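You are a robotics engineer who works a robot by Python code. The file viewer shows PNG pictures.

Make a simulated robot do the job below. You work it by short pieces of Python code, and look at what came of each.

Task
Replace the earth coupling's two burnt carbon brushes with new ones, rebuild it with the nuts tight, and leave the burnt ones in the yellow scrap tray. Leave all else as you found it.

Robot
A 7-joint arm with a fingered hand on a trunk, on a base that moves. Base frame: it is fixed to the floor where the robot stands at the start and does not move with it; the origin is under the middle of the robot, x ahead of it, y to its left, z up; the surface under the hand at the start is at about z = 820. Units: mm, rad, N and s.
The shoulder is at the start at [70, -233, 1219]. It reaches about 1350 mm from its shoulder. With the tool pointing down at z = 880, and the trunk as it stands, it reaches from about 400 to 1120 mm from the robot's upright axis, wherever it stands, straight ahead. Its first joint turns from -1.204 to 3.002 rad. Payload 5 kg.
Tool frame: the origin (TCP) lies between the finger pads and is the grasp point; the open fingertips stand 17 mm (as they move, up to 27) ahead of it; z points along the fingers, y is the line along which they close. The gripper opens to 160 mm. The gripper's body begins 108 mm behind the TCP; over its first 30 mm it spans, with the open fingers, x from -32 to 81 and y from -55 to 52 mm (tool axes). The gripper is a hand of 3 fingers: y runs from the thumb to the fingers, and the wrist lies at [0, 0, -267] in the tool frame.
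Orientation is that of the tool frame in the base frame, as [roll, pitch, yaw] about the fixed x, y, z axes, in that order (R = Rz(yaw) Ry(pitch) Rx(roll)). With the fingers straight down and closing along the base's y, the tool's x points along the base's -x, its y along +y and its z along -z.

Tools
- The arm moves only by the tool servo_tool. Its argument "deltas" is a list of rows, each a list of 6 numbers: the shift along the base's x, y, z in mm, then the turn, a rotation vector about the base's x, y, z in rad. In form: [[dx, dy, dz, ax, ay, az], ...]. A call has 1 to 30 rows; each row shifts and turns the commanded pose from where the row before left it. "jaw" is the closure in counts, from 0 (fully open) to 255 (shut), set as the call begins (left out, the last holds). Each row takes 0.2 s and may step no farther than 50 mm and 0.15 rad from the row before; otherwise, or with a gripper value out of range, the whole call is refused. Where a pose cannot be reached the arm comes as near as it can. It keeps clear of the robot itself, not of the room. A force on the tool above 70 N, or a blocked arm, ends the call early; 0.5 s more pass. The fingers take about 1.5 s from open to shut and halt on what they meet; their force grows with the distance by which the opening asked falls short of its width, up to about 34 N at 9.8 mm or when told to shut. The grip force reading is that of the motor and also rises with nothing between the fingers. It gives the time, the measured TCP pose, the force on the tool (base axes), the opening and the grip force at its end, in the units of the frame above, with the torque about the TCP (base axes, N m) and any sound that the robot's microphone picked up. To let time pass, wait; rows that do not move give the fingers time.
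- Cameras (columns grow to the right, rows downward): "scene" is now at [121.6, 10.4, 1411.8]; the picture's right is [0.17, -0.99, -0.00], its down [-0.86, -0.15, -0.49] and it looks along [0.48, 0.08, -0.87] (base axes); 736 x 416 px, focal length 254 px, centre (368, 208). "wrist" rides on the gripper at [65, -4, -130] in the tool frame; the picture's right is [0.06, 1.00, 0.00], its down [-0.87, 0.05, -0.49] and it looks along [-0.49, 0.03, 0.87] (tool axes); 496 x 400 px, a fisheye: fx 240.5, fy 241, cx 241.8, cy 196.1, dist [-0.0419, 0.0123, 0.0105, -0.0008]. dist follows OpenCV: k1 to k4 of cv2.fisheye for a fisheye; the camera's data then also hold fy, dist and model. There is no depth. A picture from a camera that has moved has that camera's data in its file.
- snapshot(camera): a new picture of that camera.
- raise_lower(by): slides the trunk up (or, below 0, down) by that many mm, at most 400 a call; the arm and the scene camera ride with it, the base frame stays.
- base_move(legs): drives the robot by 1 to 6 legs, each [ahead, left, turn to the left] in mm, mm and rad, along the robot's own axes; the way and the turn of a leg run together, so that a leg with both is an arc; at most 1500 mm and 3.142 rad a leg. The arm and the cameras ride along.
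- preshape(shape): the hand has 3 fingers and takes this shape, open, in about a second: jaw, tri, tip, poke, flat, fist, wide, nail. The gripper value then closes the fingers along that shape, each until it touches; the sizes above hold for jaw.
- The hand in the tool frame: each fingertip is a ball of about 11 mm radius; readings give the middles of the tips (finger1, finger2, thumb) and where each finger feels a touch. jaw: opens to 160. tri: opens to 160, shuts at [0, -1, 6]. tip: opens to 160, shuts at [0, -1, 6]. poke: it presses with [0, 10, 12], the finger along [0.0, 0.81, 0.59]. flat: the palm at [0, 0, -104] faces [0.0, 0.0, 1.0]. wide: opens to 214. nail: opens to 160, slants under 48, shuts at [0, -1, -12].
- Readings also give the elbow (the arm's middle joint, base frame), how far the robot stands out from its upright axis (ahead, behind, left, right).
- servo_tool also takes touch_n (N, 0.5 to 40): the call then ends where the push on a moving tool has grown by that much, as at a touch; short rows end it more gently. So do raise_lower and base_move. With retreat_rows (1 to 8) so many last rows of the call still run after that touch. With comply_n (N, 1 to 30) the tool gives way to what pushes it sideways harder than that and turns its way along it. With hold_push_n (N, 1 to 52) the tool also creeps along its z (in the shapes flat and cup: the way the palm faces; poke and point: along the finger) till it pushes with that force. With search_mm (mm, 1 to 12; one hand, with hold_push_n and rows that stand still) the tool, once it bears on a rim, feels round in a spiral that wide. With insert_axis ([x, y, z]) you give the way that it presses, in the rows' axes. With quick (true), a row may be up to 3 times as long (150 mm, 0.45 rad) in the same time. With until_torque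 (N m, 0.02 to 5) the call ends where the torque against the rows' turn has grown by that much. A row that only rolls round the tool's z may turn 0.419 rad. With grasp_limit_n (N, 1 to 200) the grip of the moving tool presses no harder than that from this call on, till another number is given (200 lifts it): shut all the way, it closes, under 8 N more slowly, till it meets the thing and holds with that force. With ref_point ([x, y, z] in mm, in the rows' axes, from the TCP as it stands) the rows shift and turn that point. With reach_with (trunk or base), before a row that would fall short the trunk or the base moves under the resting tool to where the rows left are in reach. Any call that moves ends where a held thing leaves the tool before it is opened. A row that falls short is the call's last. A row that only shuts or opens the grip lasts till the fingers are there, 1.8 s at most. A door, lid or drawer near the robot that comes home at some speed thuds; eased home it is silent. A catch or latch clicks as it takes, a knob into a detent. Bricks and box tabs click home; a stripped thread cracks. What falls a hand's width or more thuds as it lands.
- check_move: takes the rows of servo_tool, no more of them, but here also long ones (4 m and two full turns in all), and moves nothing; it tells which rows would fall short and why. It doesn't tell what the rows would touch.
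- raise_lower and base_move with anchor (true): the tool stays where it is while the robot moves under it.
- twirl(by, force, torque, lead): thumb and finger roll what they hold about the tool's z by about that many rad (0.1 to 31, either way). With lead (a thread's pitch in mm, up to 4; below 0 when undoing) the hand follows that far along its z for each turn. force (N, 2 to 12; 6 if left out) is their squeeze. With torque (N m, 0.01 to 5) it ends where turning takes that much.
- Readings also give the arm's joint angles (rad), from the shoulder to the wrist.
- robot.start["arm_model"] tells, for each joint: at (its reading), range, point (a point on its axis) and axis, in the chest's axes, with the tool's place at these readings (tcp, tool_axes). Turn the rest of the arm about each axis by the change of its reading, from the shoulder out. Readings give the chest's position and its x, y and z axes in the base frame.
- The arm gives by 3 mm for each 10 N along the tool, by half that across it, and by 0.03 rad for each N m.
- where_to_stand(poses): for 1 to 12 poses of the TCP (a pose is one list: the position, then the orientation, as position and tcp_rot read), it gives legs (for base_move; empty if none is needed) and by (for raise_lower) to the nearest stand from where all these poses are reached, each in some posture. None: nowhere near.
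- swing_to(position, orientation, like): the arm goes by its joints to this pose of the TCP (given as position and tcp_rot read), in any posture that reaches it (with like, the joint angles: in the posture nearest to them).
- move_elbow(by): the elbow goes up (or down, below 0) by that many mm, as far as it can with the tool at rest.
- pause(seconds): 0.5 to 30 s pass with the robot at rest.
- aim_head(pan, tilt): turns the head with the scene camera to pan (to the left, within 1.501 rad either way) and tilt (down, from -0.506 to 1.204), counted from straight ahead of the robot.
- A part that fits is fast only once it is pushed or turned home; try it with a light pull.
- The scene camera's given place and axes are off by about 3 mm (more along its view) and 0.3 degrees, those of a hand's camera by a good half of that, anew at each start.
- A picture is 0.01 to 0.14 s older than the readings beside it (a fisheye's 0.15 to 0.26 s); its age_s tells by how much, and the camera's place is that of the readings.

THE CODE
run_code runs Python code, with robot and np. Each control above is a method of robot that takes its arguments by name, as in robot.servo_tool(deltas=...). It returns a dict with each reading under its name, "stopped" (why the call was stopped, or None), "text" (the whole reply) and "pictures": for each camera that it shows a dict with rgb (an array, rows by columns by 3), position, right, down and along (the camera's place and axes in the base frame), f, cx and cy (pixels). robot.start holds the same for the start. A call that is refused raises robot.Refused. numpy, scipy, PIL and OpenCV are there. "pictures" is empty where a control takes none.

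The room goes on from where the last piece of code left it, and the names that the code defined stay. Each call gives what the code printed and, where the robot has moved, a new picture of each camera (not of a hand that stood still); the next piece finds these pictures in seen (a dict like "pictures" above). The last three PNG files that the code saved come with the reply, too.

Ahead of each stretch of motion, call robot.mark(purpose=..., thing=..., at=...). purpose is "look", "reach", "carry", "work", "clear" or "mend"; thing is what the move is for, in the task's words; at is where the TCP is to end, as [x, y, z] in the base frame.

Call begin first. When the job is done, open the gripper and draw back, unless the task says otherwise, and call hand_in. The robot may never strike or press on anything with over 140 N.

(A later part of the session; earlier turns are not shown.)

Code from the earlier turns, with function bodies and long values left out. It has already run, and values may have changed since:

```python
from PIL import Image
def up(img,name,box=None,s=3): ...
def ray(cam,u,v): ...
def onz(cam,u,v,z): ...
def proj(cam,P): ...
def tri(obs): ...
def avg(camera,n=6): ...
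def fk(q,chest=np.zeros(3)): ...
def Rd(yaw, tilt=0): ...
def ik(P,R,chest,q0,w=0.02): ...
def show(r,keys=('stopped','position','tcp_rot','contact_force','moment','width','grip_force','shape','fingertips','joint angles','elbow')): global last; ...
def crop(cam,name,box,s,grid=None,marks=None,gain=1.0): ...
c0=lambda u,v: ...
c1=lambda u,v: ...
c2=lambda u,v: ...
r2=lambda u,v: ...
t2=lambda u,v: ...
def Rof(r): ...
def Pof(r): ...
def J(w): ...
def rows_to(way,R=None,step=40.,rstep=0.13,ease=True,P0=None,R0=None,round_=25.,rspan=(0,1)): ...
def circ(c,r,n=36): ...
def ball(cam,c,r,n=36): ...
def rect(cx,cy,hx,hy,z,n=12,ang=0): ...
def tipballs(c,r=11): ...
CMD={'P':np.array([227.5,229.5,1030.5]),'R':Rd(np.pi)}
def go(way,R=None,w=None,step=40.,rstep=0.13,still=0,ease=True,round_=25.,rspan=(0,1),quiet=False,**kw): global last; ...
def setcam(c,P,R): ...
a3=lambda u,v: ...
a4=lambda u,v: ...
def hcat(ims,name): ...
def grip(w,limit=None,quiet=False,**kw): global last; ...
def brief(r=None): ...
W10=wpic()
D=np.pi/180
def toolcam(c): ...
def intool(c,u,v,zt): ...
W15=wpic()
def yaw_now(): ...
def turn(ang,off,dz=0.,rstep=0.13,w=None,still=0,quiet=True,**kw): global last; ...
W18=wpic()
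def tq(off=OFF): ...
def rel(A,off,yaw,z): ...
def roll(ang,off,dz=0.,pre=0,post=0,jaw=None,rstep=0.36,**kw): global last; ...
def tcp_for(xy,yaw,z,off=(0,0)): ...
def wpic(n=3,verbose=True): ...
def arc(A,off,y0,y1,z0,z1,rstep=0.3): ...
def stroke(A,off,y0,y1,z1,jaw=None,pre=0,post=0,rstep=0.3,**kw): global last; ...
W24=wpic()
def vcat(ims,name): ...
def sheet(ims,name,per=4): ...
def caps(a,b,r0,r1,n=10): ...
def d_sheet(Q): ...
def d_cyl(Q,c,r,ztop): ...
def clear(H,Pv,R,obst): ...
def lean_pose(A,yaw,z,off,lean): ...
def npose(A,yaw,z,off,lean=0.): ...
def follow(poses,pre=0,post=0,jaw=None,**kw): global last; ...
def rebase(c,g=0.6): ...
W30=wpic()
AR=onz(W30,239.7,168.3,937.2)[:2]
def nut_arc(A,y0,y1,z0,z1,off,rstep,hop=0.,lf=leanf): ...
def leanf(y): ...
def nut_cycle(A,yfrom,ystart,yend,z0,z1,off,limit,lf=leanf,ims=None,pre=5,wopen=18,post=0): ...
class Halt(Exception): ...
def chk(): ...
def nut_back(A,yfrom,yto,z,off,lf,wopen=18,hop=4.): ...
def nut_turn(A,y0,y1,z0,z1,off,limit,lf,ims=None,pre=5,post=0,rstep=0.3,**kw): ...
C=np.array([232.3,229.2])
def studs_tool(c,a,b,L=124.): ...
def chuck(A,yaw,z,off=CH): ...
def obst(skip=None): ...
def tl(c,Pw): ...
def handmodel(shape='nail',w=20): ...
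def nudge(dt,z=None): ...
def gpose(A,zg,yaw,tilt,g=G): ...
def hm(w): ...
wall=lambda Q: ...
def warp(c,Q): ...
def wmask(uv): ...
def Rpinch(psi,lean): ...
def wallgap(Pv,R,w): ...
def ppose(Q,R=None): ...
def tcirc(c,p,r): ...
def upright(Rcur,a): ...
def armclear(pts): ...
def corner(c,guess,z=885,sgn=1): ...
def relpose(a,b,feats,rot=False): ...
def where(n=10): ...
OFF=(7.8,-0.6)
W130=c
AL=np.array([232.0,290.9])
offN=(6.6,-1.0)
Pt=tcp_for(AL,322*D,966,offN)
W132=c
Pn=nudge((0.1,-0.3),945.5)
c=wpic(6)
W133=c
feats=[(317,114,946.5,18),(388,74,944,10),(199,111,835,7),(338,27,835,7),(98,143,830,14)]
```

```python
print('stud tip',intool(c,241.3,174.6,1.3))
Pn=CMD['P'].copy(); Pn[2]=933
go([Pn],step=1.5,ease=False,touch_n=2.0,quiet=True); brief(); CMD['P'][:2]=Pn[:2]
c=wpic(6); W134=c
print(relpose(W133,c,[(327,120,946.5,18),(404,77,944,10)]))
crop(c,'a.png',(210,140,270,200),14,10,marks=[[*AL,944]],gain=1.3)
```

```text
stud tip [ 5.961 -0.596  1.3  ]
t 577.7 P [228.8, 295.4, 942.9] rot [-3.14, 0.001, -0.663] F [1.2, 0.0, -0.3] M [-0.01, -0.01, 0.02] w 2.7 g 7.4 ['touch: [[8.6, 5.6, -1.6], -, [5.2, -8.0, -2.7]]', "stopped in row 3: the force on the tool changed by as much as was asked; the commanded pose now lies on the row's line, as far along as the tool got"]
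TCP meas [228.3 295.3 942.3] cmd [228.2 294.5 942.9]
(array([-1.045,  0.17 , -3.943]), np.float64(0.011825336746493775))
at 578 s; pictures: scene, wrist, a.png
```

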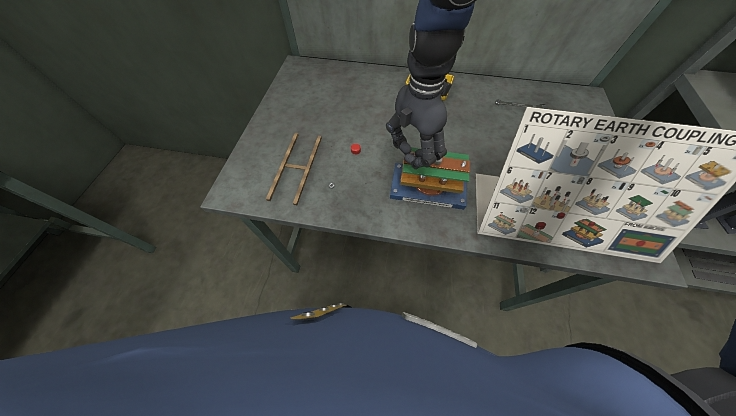

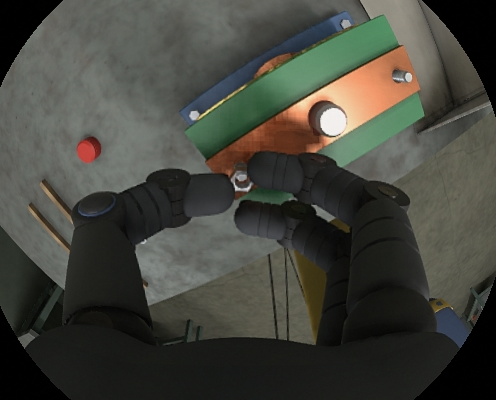

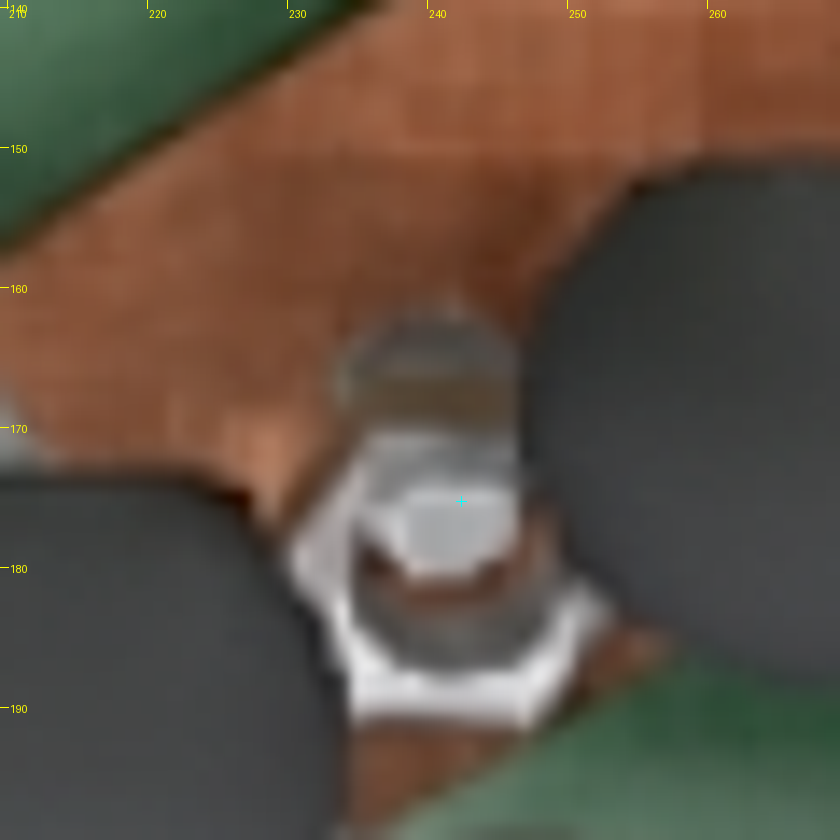

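```python
print('stud tip',intool(c,241.1,175.9,-2.6))
Pn=nudge((0.9,0.0),941.5)
go([Pn,np.r_[Pn[:2],933]],step=1.5,ease=False,round_=0.3,touch_n=3.0,quiet=True); brief(); CMD['P'][:2]=Pn[:2]
c=wpic(6); W135=c
print(relpose(W133,c,[(327,120,946.5,18),(404,77,944,10)]))
crop(c,'a.png',(210,140,270,200),14,10,marks=[[*AL,944]],gain=1.3)
```

```text
stud tip [ 6.879 -0.763 -2.6  ]
t 579.5 P [227.8, 295.3, 937.1] rot [-3.138, 0.001, -0.663] F [1.2, 0.7, 0.4] M [0.02, -0.02, 0.04] w 1.2 g 7.2 ['touch: [[9.7, 4.8, -1.8], -, [5.6, -7.0, -1.6]]', "stopped in row 6: the force on the tool changed by as much as was asked; the commanded pose now lies on the row's line, as far along as the tool got"]
TCP meas [227.6 294.4 936.8] cmd [228.9 293.9 937.1]
(array([-0.786, -0.229, -8.837]), np.float64(0.03852269972733069))
at 579 s; pictures: scene, wrist, a.png
```

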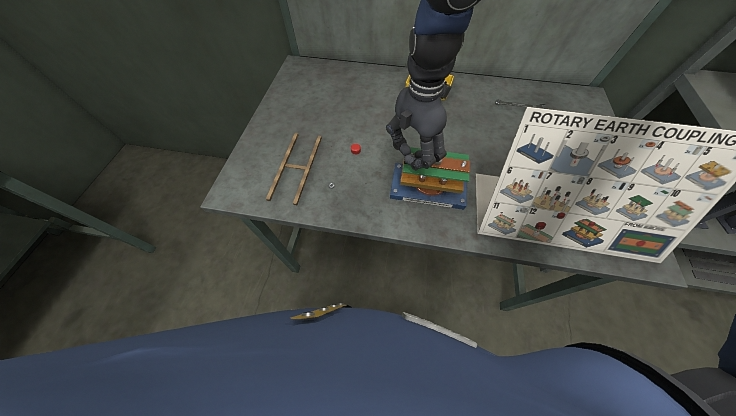

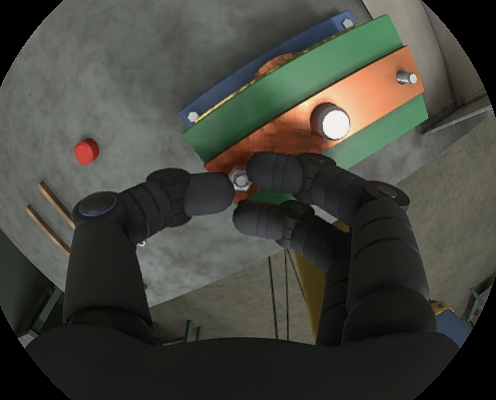

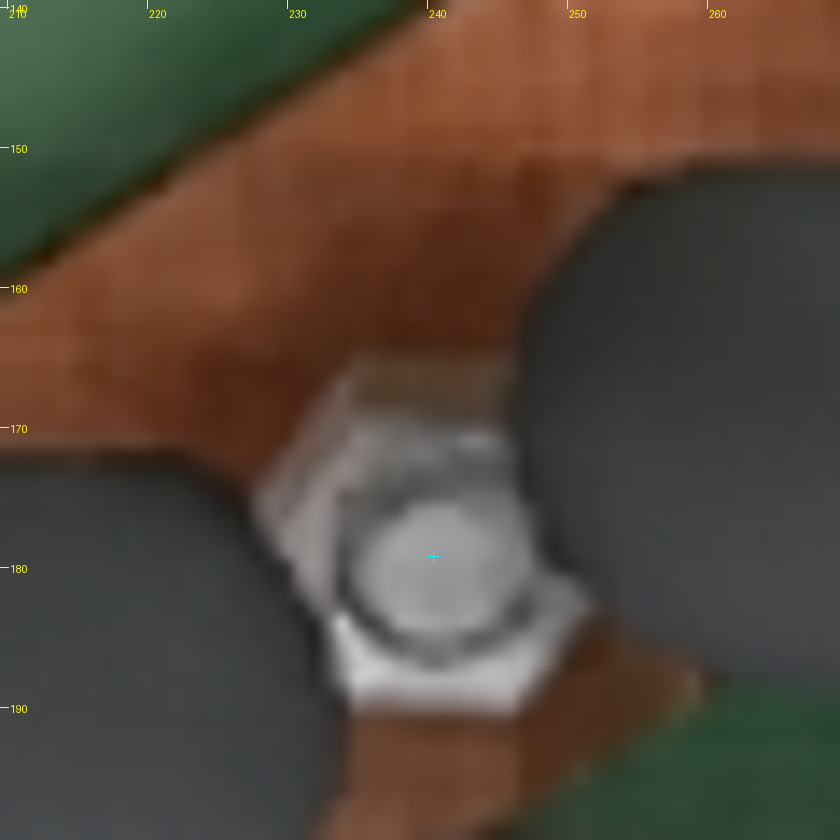

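```python
print('stud tip',intool(c,240.6,180.2,-7.5))
robot.mark(purpose='work',thing='left nut',at=[float(x) for x in tcp_for(AL,202*D,931,OFF)])
zero=lambda y:0.
off1=(7.0,-0.9)
follow(nut_arc(AL,322*D,202*D,936.6,935.4,off1,0.21,lf=zero),grasp_limit_n=9); brief(); chk()
c=wpic(6); W136=c
crop(c,'a.png',(210,140,270,200),14,10,marks=[[*AL,944]],gain=1.3)
```

```text
stud tip [ 6.436 -1.007 -7.5  ]
t 581.8 P [236.6, 293.2, 936.1] rot [-3.14, 0.001, -2.759] F [2.1, -2.7, 3.1] M [-0.04, -0.03, 0.0] w 1.7 g 9.0 ['touch: [[9.3, 5.5, -2.7], -, [4.5, -7.1, -2.8]]']
TCP meas [236.8 293.3 936.2] cmd [237.4 292.8 935.4]
at 582 s; pictures: scene, wrist, a.png
```

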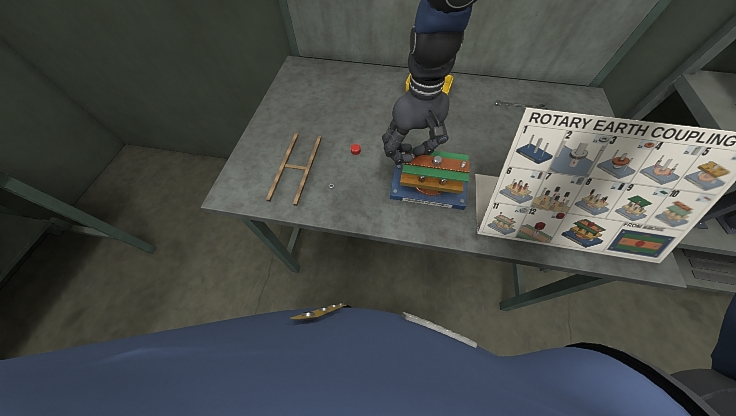

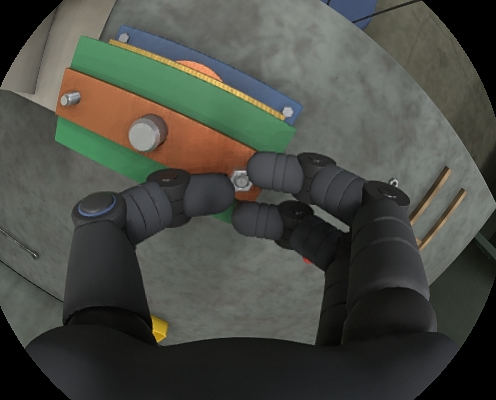

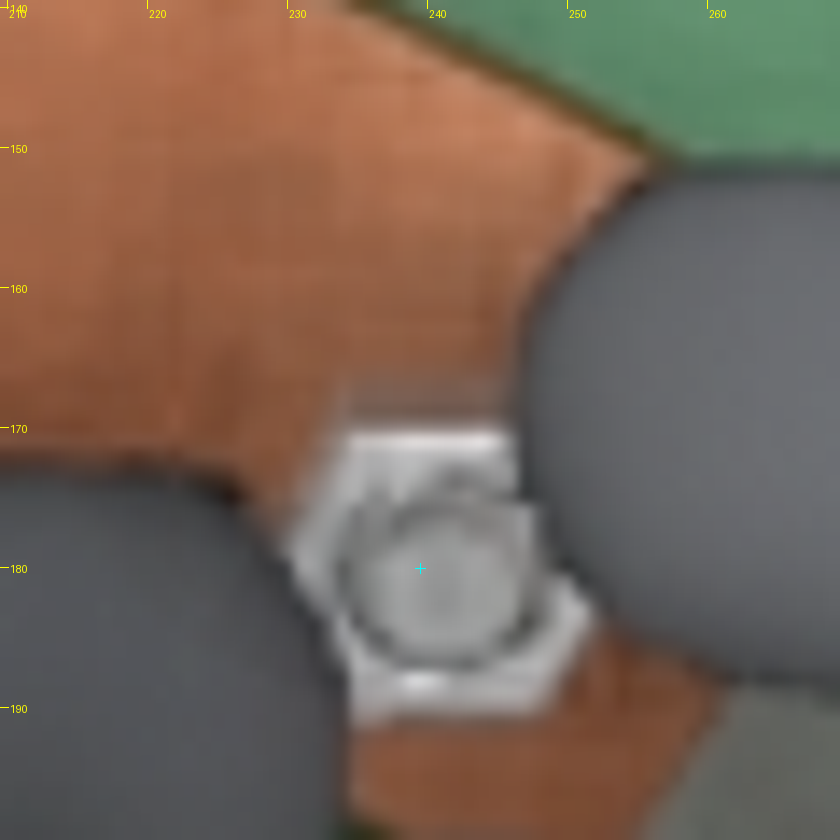

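```python
offL=(7.4,-0.6)
def lstroke(z,limit=10,ims=None,y0=322,y1=202,dz=0.42,A=AL,off=offL,lf=zero,zs=935.2,yprev=None,**kw):
    yp=y1 if yprev is None else yprev
    nut_back(A,yp,y0,z,off,lf,hop=max(0.,zs-z))
    nut_turn(A,y0,y1,z,z-dz,off,limit,lf,ims=ims,**kw)
ims=[]; zL=935.6; nL=1
try:
    for k in range(3):
        lstroke(zL,ims=ims); zL-=0.42; nL+=1
finally:
    c=wpic(3,False); ims.append(crop(c,None,(218,150,268,200),9,10,gain=1.2)); hcat(ims,'a.png')
```

```text
z 936.4 | t 588.8 P [237.3, 292.4, 935.5] rot [-3.14, 0.0, -2.76] F [0.7, -2.5, 0.2] M [-0.04, -0.01, 0.03] w 1.5 g 8.9 ['touch: [[9.2, 7.6, -4.0], -, [3.7, -7.3, -4.0]]']
z 935.6 | t 595.7 P [238.3, 293.3, 935.9] rot [-3.141, -0.004, -2.757] F [-2.0, -5.0, 7.0] M [0.0, 0.07, 0.04] w 1.5 g 10.3 ['touch: [[9.0, 7.0, -2.2], -, [3.2, -6.1, -4.5]]']
z 935.0 | t 603.6 P [237.7, 291.7, 934.0] rot [-3.137, -0.002, -2.757] F [2.6, -2.2, 0.6] M [-0.03, -0.02, 0.03] w 1.0 g 10.1 ['touch: [[9.4, 6.9, -4.2], -, [6.4, -5.3, -4.3]]']
at 604 s; pictures: scene, wrist, a.png
```

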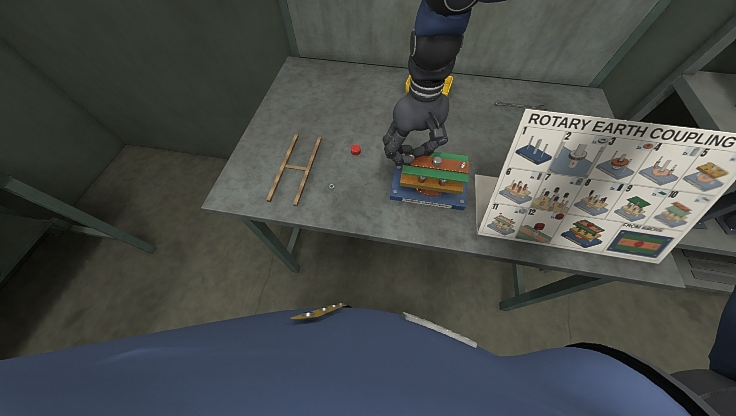

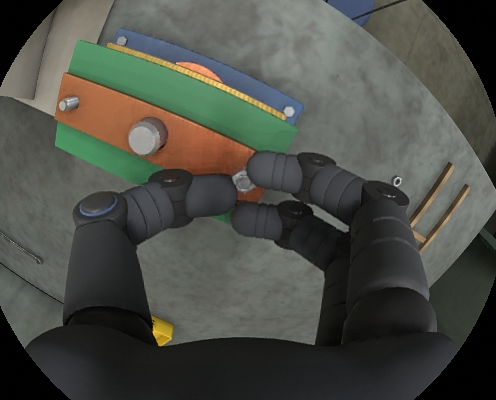

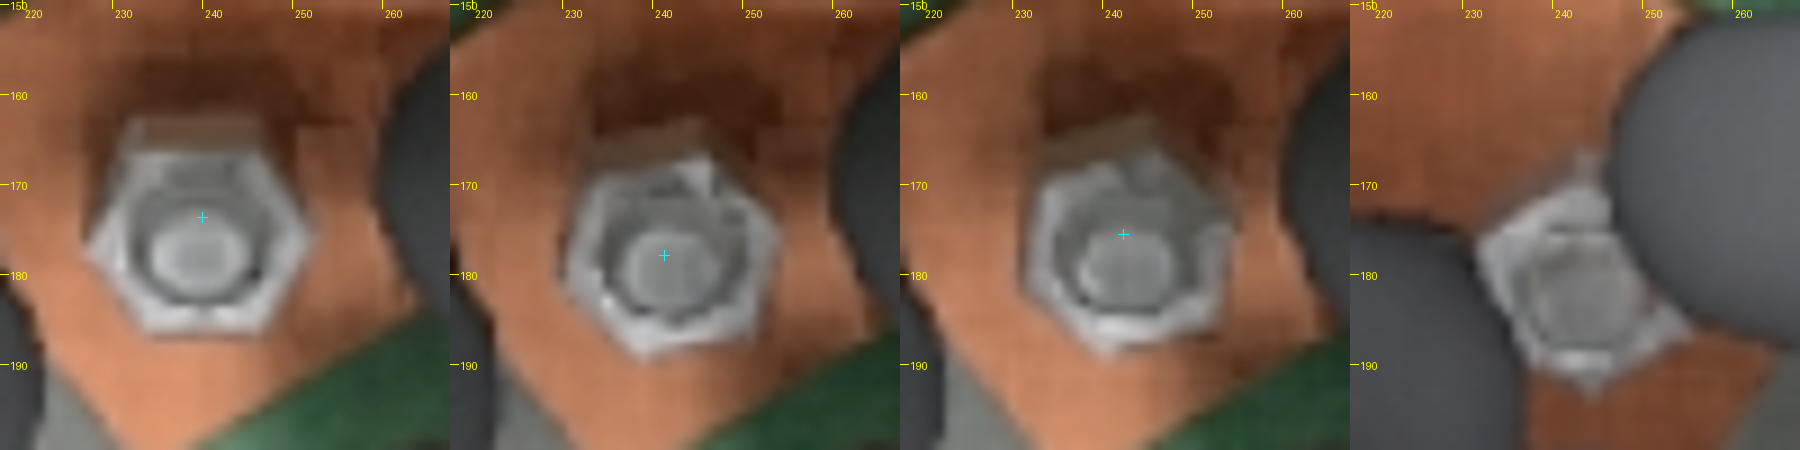

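```python
ims=[]
try:
    for k in range(4):
        lstroke(zL,ims=ims); zL-=0.42; nL+=1
finally:
    hcat(ims,'a.png'); print(nL,zL)
```

```text
z 934.3 | t 610.5 P [238.4, 292.7, 933.9] rot [-3.138, -0.003, -2.765] F [1.9, -0.2, 2.0] M [0.03, -0.01, 0.05] w 2.6 g 10.2 ['touch: [[9.3, 7.5, -2.5], -, [7.1, -6.2, -2.9]]']
z 933.9 | t 617.4 P [238.5, 290.9, 934.0] rot [-3.141, -0.001, -2.762] F [0.4, -1.3, 1.0] M [-0.04, -0.06, 0.02] w 0.8 g 9.7 ['touch: [[10.4, 7.0, -5.9], -, [7.5, -4.7, -3.0]]']
z 933.5 | t 624.5 P [237.3, 291.9, 934.8] rot [3.14, -0.006, -2.756] F [-1.9, -1.4, 5.3] M [0.0, 0.03, -0.02] w 1.1 g 9.8 ['touch: [[8.6, 6.3, -1.0], -, [4.8, -5.6, -1.5]]']
z 934.6 | t 631.1 P [238.0, 292.3, 932.6] rot [-3.137, -0.003, -2.764] F [-1.5, -4.6, 2.4] M [-0.04, 0.02, 0.05] w 1.5 g 10.2 ['touch: [[9.0, 7.4, -1.6], -, [6.7, -6.0, -2.2]]']
8 932.6600000000003
at 631 s; pictures: scene, wrist, a.png
```

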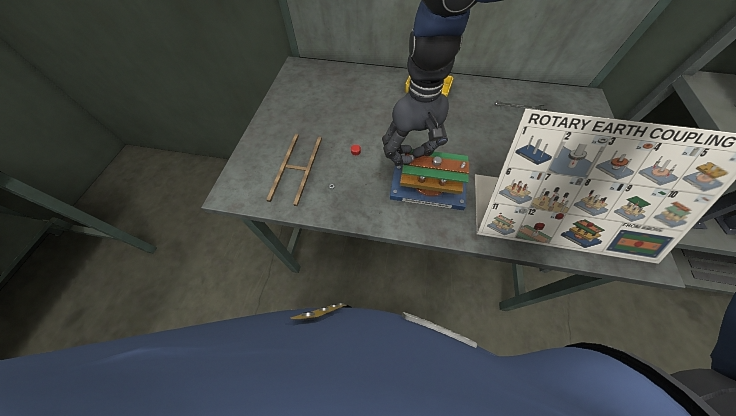

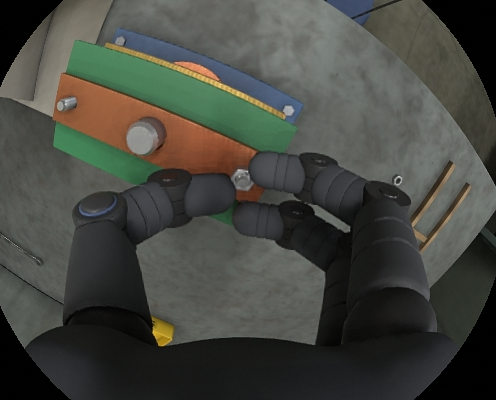

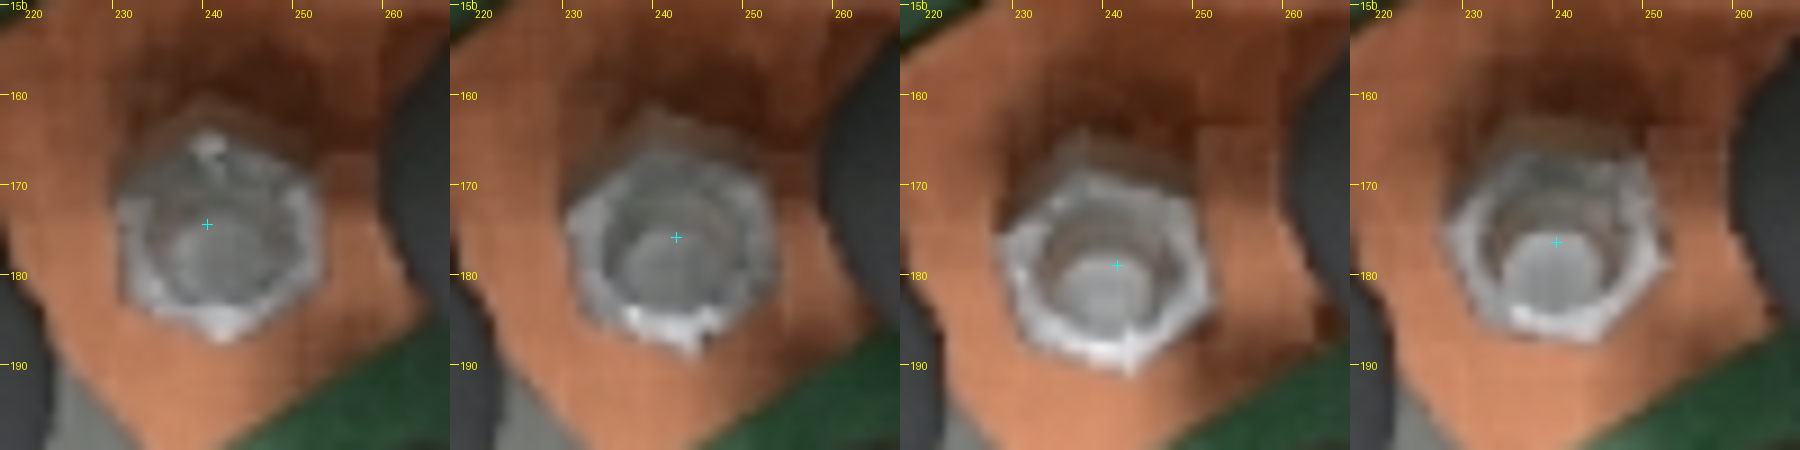

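```python
ims=[]
try:
    for k in range(4):
        lstroke(max(zL,931.5),ims=ims); zL-=0.42; nL+=1
finally:
    hcat(ims,'a.png'); print(nL,zL)
```

```text
z 935.7 | t 637.5 P [239.3, 292.3, 932.4] rot [3.141, -0.001, -2.76] F [2.2, -2.5, 3.7] M [0.03, 0.01, 0.02] w 2.6 g 9.5 ['touch: [[9.4, 6.6, -2.2], -, [5.5, -6.2, -3.4]]']
z 933.2 | t 644.1 P [238.4, 291.9, 931.5] rot [-3.136, -0.007, -2.762] F [1.1, -3.7, 0.7] M [0.0, 0.02, 0.01] w 2.1 g 9.6 ['touch: [[9.0, 6.7, -2.2], -, [2.7, -6.4, -4.4]]']
z 936.7 | t 651.1 P [238.3, 293.3, 932.4] rot [-3.139, -0.005, -2.756] F [-3.2, -4.3, 2.8] M [0.0, 0.0, 0.03] w 2.8 g 9.7 ['touch: [[9.0, 5.3, -1.9], -, [3.1, -6.0, -5.1]]']
z 935.0 | t 657.9 P [238.9, 294.4, 930.8] rot [-3.137, -0.003, -2.764] F [1.4, 0.6, 2.4] M [0.03, 0.09, 0.06] w 1.3 g 10.4 ['touch: [[9.1, 7.0, -2.3], -, [7.1, -5.8, -1.3]]']
12 930.9800000000005
at 658 s; pictures: scene, wrist, a.png
```

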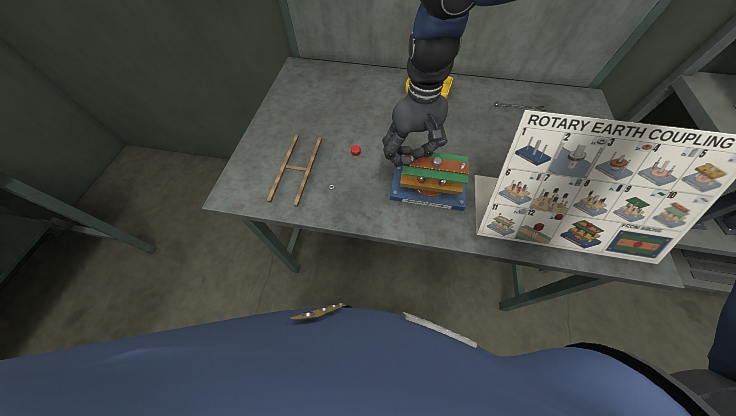

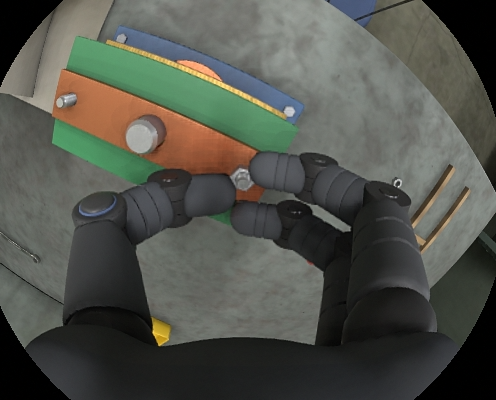

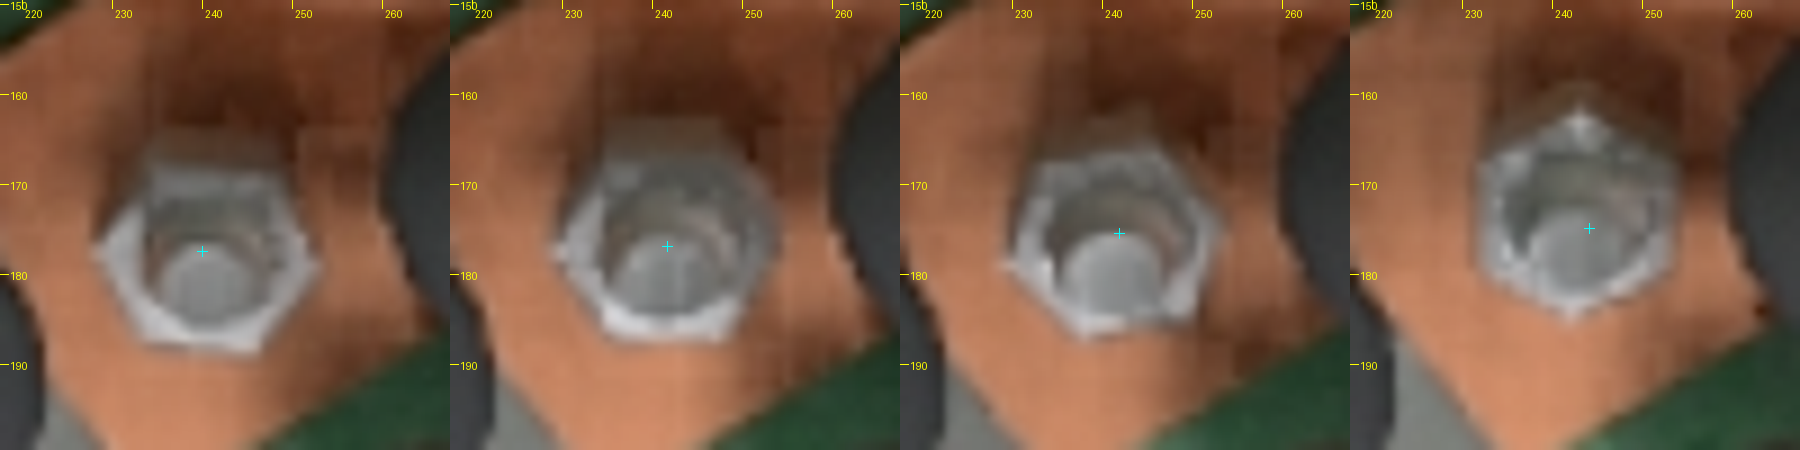

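```python
ims=[]
try:
    nut_back(AL,202,322,931.3,offL,zero,hop=4)
    try: nut_turn(AL,322,202,931.3,931.0,offL,22,zero,ims=ims,rstep=0.2,pre=6,until_torque=0.16)
    except Halt as e: print('halt',e)
    nL+=1; print('tq',tq(offL))
finally:
    c=wpic(3,False); ims.append(crop(c,None,(218,150,268,200),9,10,gain=1.2)); hcat(ims,'a.png')
```

```text
z 934.7 | t 664.9 P [237.8, 292.4, 931.9] rot [-3.14, -0.004, -2.756] F [6.1, -3.7, 3.5] M [0.02, 0.03, 0.05] w 0.1 g 22.1 ['touch: [[9.3, 7.3, -0.8], -, [6.5, -6.2, -2.0]]']
tq 0.005
at 665 s; pictures: scene, wrist, a.png
```

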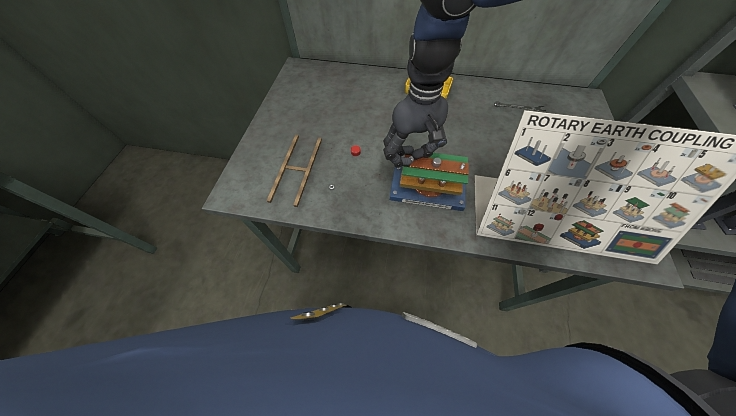

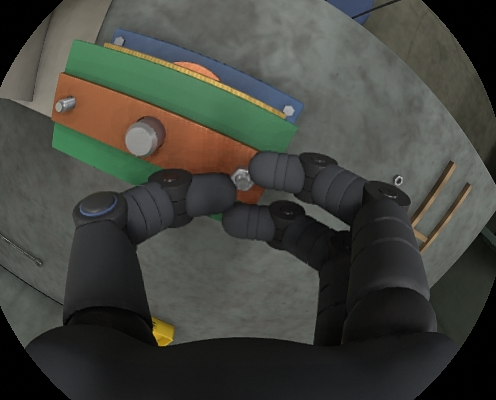

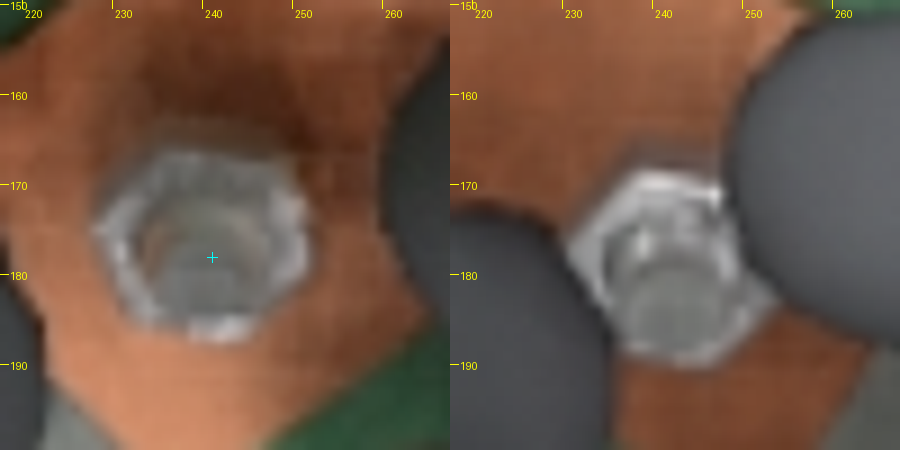

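```python
def lfinal(limit=26,tor=0.16,z=931.0,A=AL,off=offL,lf=zero,y0=322,y1=202,yprev=None,rstep=0.2):
    global nL
    ims=[]
    yp=(np.arctan2(CMD['R'][1,0],CMD['R'][0,0])/D)%360 if yprev is None else yprev
    try:
        nut_back(A,yp,y0,z,off,lf,hop=4.3)
        try: nut_turn(A,y0,y1,z,z-0.2,off,limit,lf,ims=ims,rstep=rstep,pre=6,until_torque=tor)
        except Halt as e: print('halt',e)
        nL+=1; print('tq',tq(off))
    finally:
        c=wpic(3,False); ims.append(crop(c,None,(218,150,268,200),9,10,gain=1.2)); hcat(ims,'a.png')
    return c
c=lfinal()
```

```text
z 935.0 | t 671.9 P [230.4, 298.5, 932.9] rot [-3.141, 0.005, -1.079] F [0.6, 1.3, 0.0] M [-0.02, 0.07, -0.07] w 0.0 g 25.5 ['touch: [[10.0, 8.2, 0.2], -, [5.4, -5.9, -2.3]]', 'stopped in row 9: the torque grew by the amount asked; the commanded pose is now the measured one']
t 671.9 P [230.4, 298.5, 932.9] rot [-3.141, 0.005, -1.079] F [0.6, 1.3, 0.0] M [-0.02, 0.07, -0.07] w 0.0 g 25.5 ['touch: [[10.0, 8.2, 0.2], -, [5.4, -5.9, -2.3]]', 'stopped in row 9: the torque grew by the amount asked; the commanded pose is now the measured one']
halt stopped in row 9: the torque grew by the amount asked; the commanded pose is now the measured one
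tq -0.079
at 672 s; pictures: scene, wrist, a.png
```

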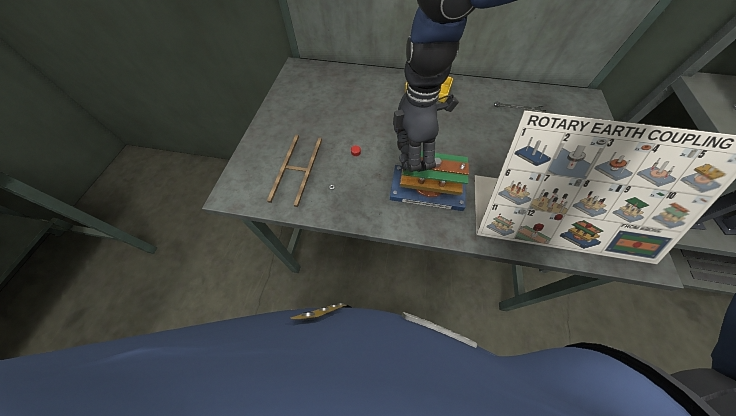

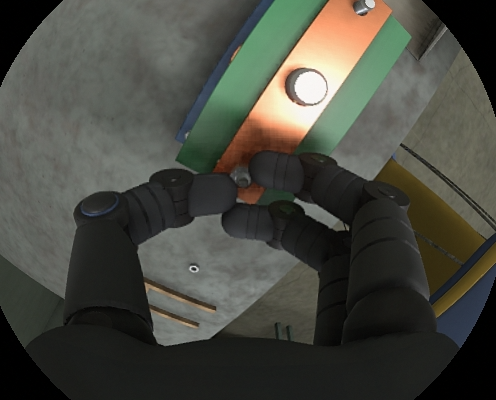

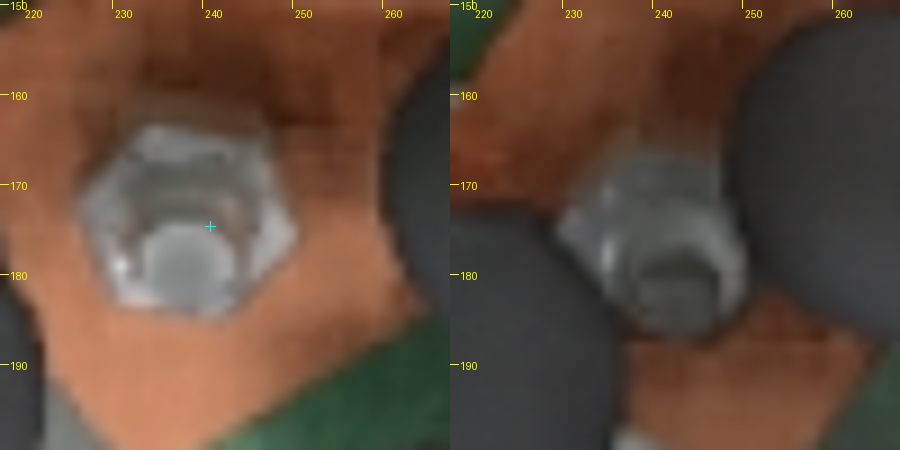

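```python
y=(np.arctan2(CMD['R'][1,0],CMD['R'][0,0]))%(2*np.pi)
follow(nut_arc(AL,y,202*D,931.2,930.6,offL,0.12,lf=zero),until_torque=0.22,post=2); brief(); print('tq',tq(offL))
c=wpic(3,False); crop(c,'a.png',(218,150,268,200),12,10,gain=1.3)
```

```text
t 673.3 P [233.4, 299.2, 931.6] rot [-3.133, 0.003, -1.445] F [1.8, 4.8, 2.1] M [-0.07, 0.01, 0.0] w 0.0 g 26.8 ['touch: [[9.1, 5.7, -1.1], -, [6.2, -4.5, -0.9]]', 'stopped in row 4: the torque grew by the amount asked; the commanded pose is now the measured one']
tq -0.02
at 673 s; pictures: scene, wrist, a.png
```

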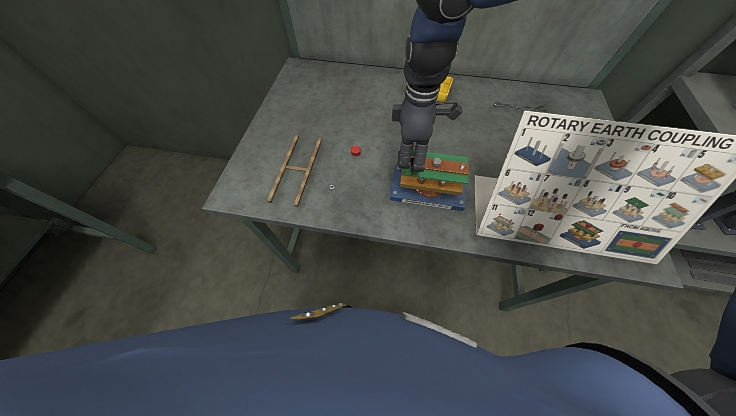

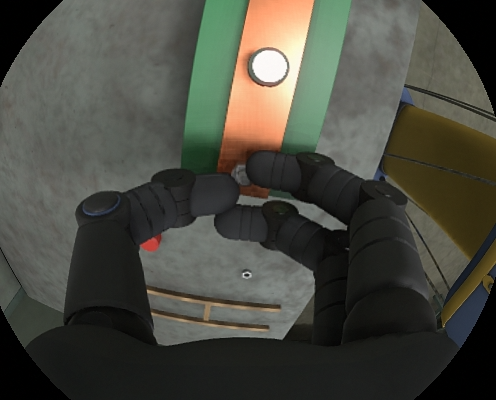

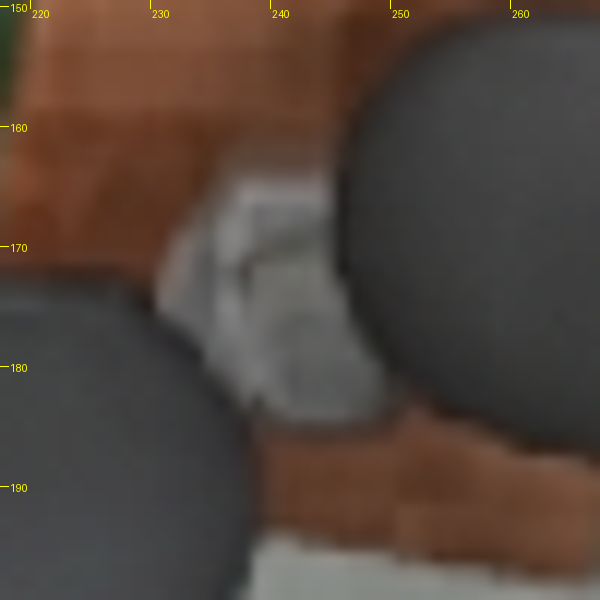

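```python
y=(np.arctan2(CMD['R'][1,0],CMD['R'][0,0]))%(2*np.pi)
here=(CMD['P'].copy(),CMD['R'].copy())
follow([here,here]+nut_arc(AL,y,292*D,931.6,930.4,offL,0.14,lf=zero),jaw=J(18),post=1); brief(); chk()
c=wpic(5); W137=c
hcat([crop(W18,None,(218,155,268,205),14,10,gain=1.2),crop(c,None,(218,155,268,205),14,10,gain=1.2)],'a.png')
```

```text
t 676.4 P [230.3, 297.1, 930.1] rot [-3.139, -0.002, -1.187] F [0.2, -0.1, 0.7] M [-0.01, 0.01, 0.0] w 18.2 g 0.0 ['touch: [[15.3, 20.0, -1.1], -, -]']
TCP meas [229.9 296.6 930.2] cmd [230.3 296.8 930.4]
at 676 s; pictures: scene, wrist, a.png
```

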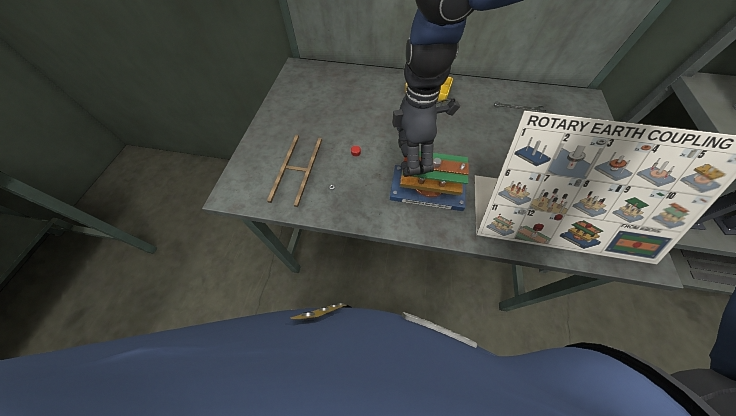

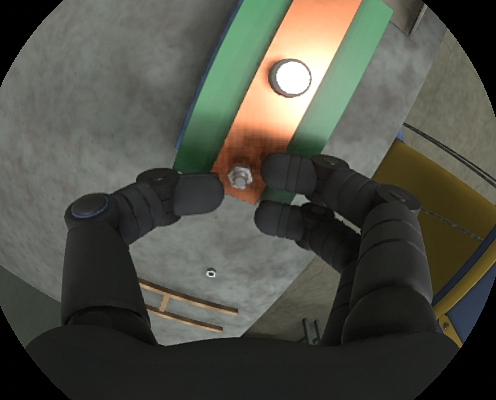

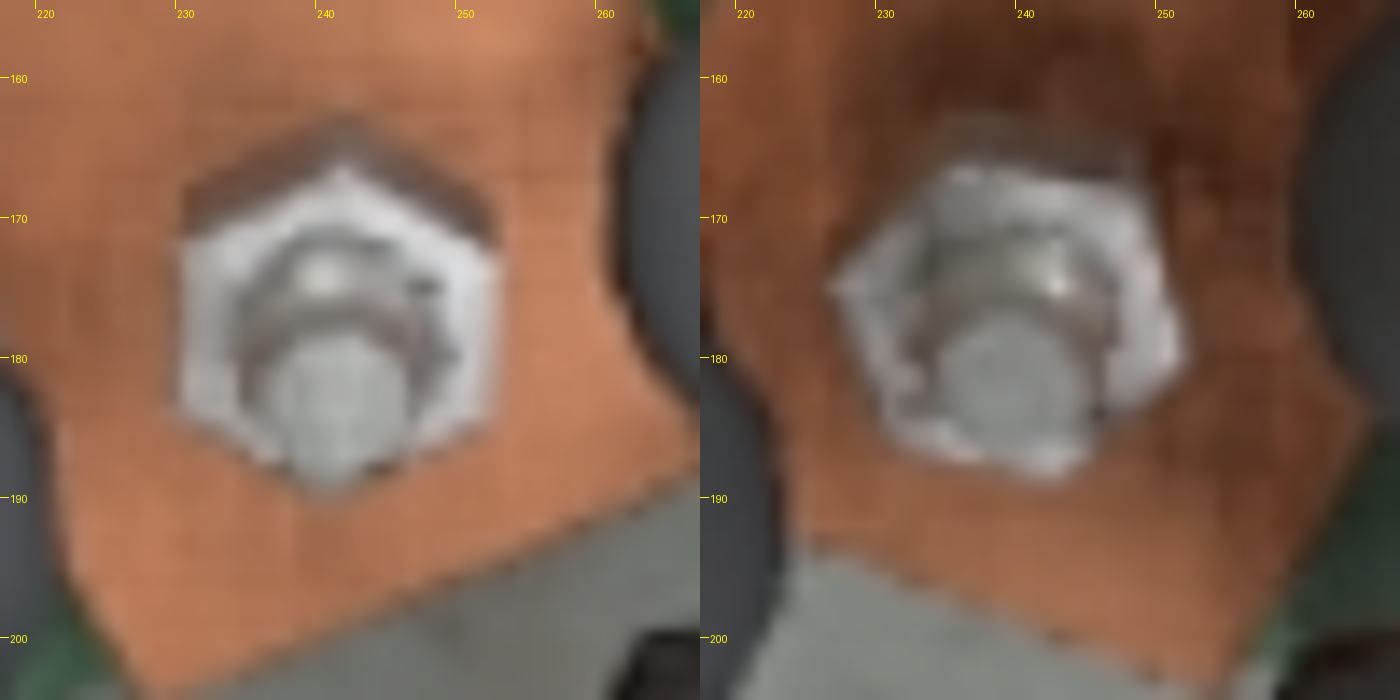

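```python
print(intool(c,239.6,177.7,-7.3))
def yawnow(): return (np.arctan2(CMD['R'][1,0],CMD['R'][0,0]))%(2*np.pi)
offL=(7.4,-0.6)
follow([npose(AL,292*D,930.8,offL)],post=6,jaw=255,grasp_limit_n=34); brief(); chk(); print('tq',tq(offL))
ims=[crop(wpic(2,False),None,(218,150,268,200),7,10,gain=1.4)]
for k in range(4):
    y=yawnow()
    follow(nut_arc(AL,y,y-10*D,930.8,930.8,offL,0.1,lf=zero)); brief(); chk(); t=tq(offL); print('tq',t)
    ims.append(crop(wpic(2,False),None,(218,150,268,200),7,10,gain=1.4))
    if t>0.22: break
hcat(ims,'a.png')
```

```text
[ 7.861 -1.657 -7.3  ]
t 678.3 P [230.7, 298.0, 933.1] rot [-3.139, 0.0, -1.187] F [4.2, 1.1, 3.7] M [-0.04, 0.02, 0.02] w 0.0 g 33.9 ['mean force: [1.63, 0.52, 1.23]', 'touch: [[9.4, 5.8, 0.1], -, [5.4, -7.1, -3.0]]']
tq -0.012
t 679.0 P [230.8, 297.9, 932.7] rot [-3.142, 0.001, -1.349] F [4.1, 1.8, 2.6] M [-0.04, 0.01, 0.29] w 0.0 g 34.2 ['touch: [[9.0, 6.6, -0.1], -, [4.6, -6.5, -2.1]]']
tq 0.257
at 679 s; pictures: scene, wrist, a.png
```

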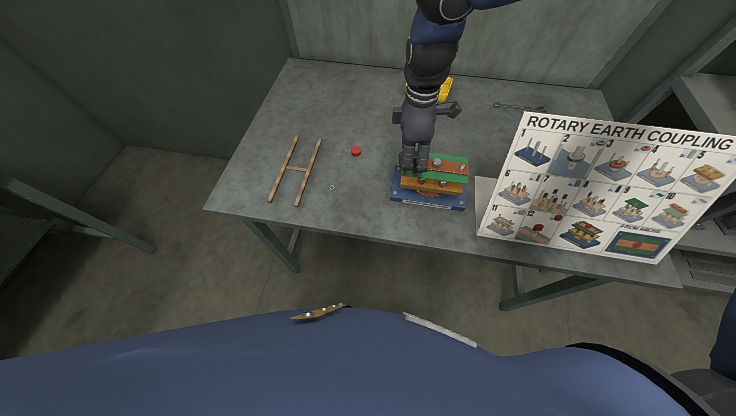

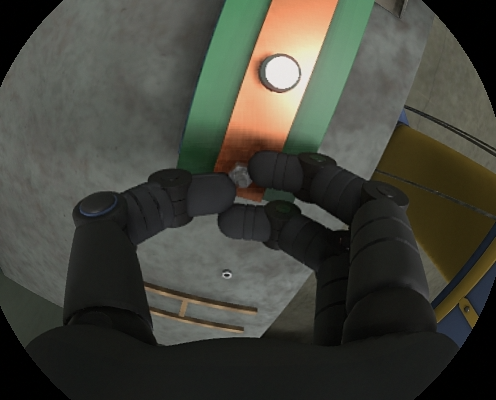

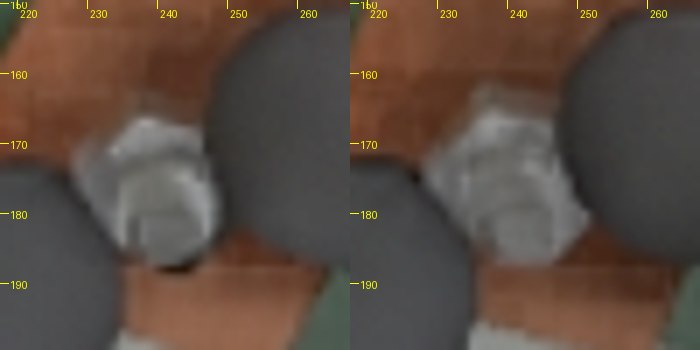

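```python
def hexpts(cx,cy,z,ang,af=13.):
    t=ang+np.arange(7)*np.pi/3; r=af/np.sqrt(3); return np.stack([cx+r*np.cos(t),cy+r*np.sin(t),z+0*t],1)
def big(w,box,s=22,lo=40,hi=230):
    a=w['rgb'].astype(np.float32); a=np.clip((a-lo)/(hi-lo),0,1)**0.8*255
    return crop(dict(w,rgb=a.astype(np.uint8)),None,box,s,5)
im=Image.new('RGB',(3*660,2*800))
for k,(w,(u,v),hi) in enumerate([(W18,(241,177),235),(W15,(247,190),235),(W24,(243,178),220),(W137,(239,177),190),(W30,(239,168),255),(W10,(241,161),235)]):
    im.paste(big(w,(u-15,v-18,u+15,v+18),22,40,hi),(660*(k%3),800*(k//3)))
im.save('a.png')
```

```text
at 679 s; pictures: a.png
```

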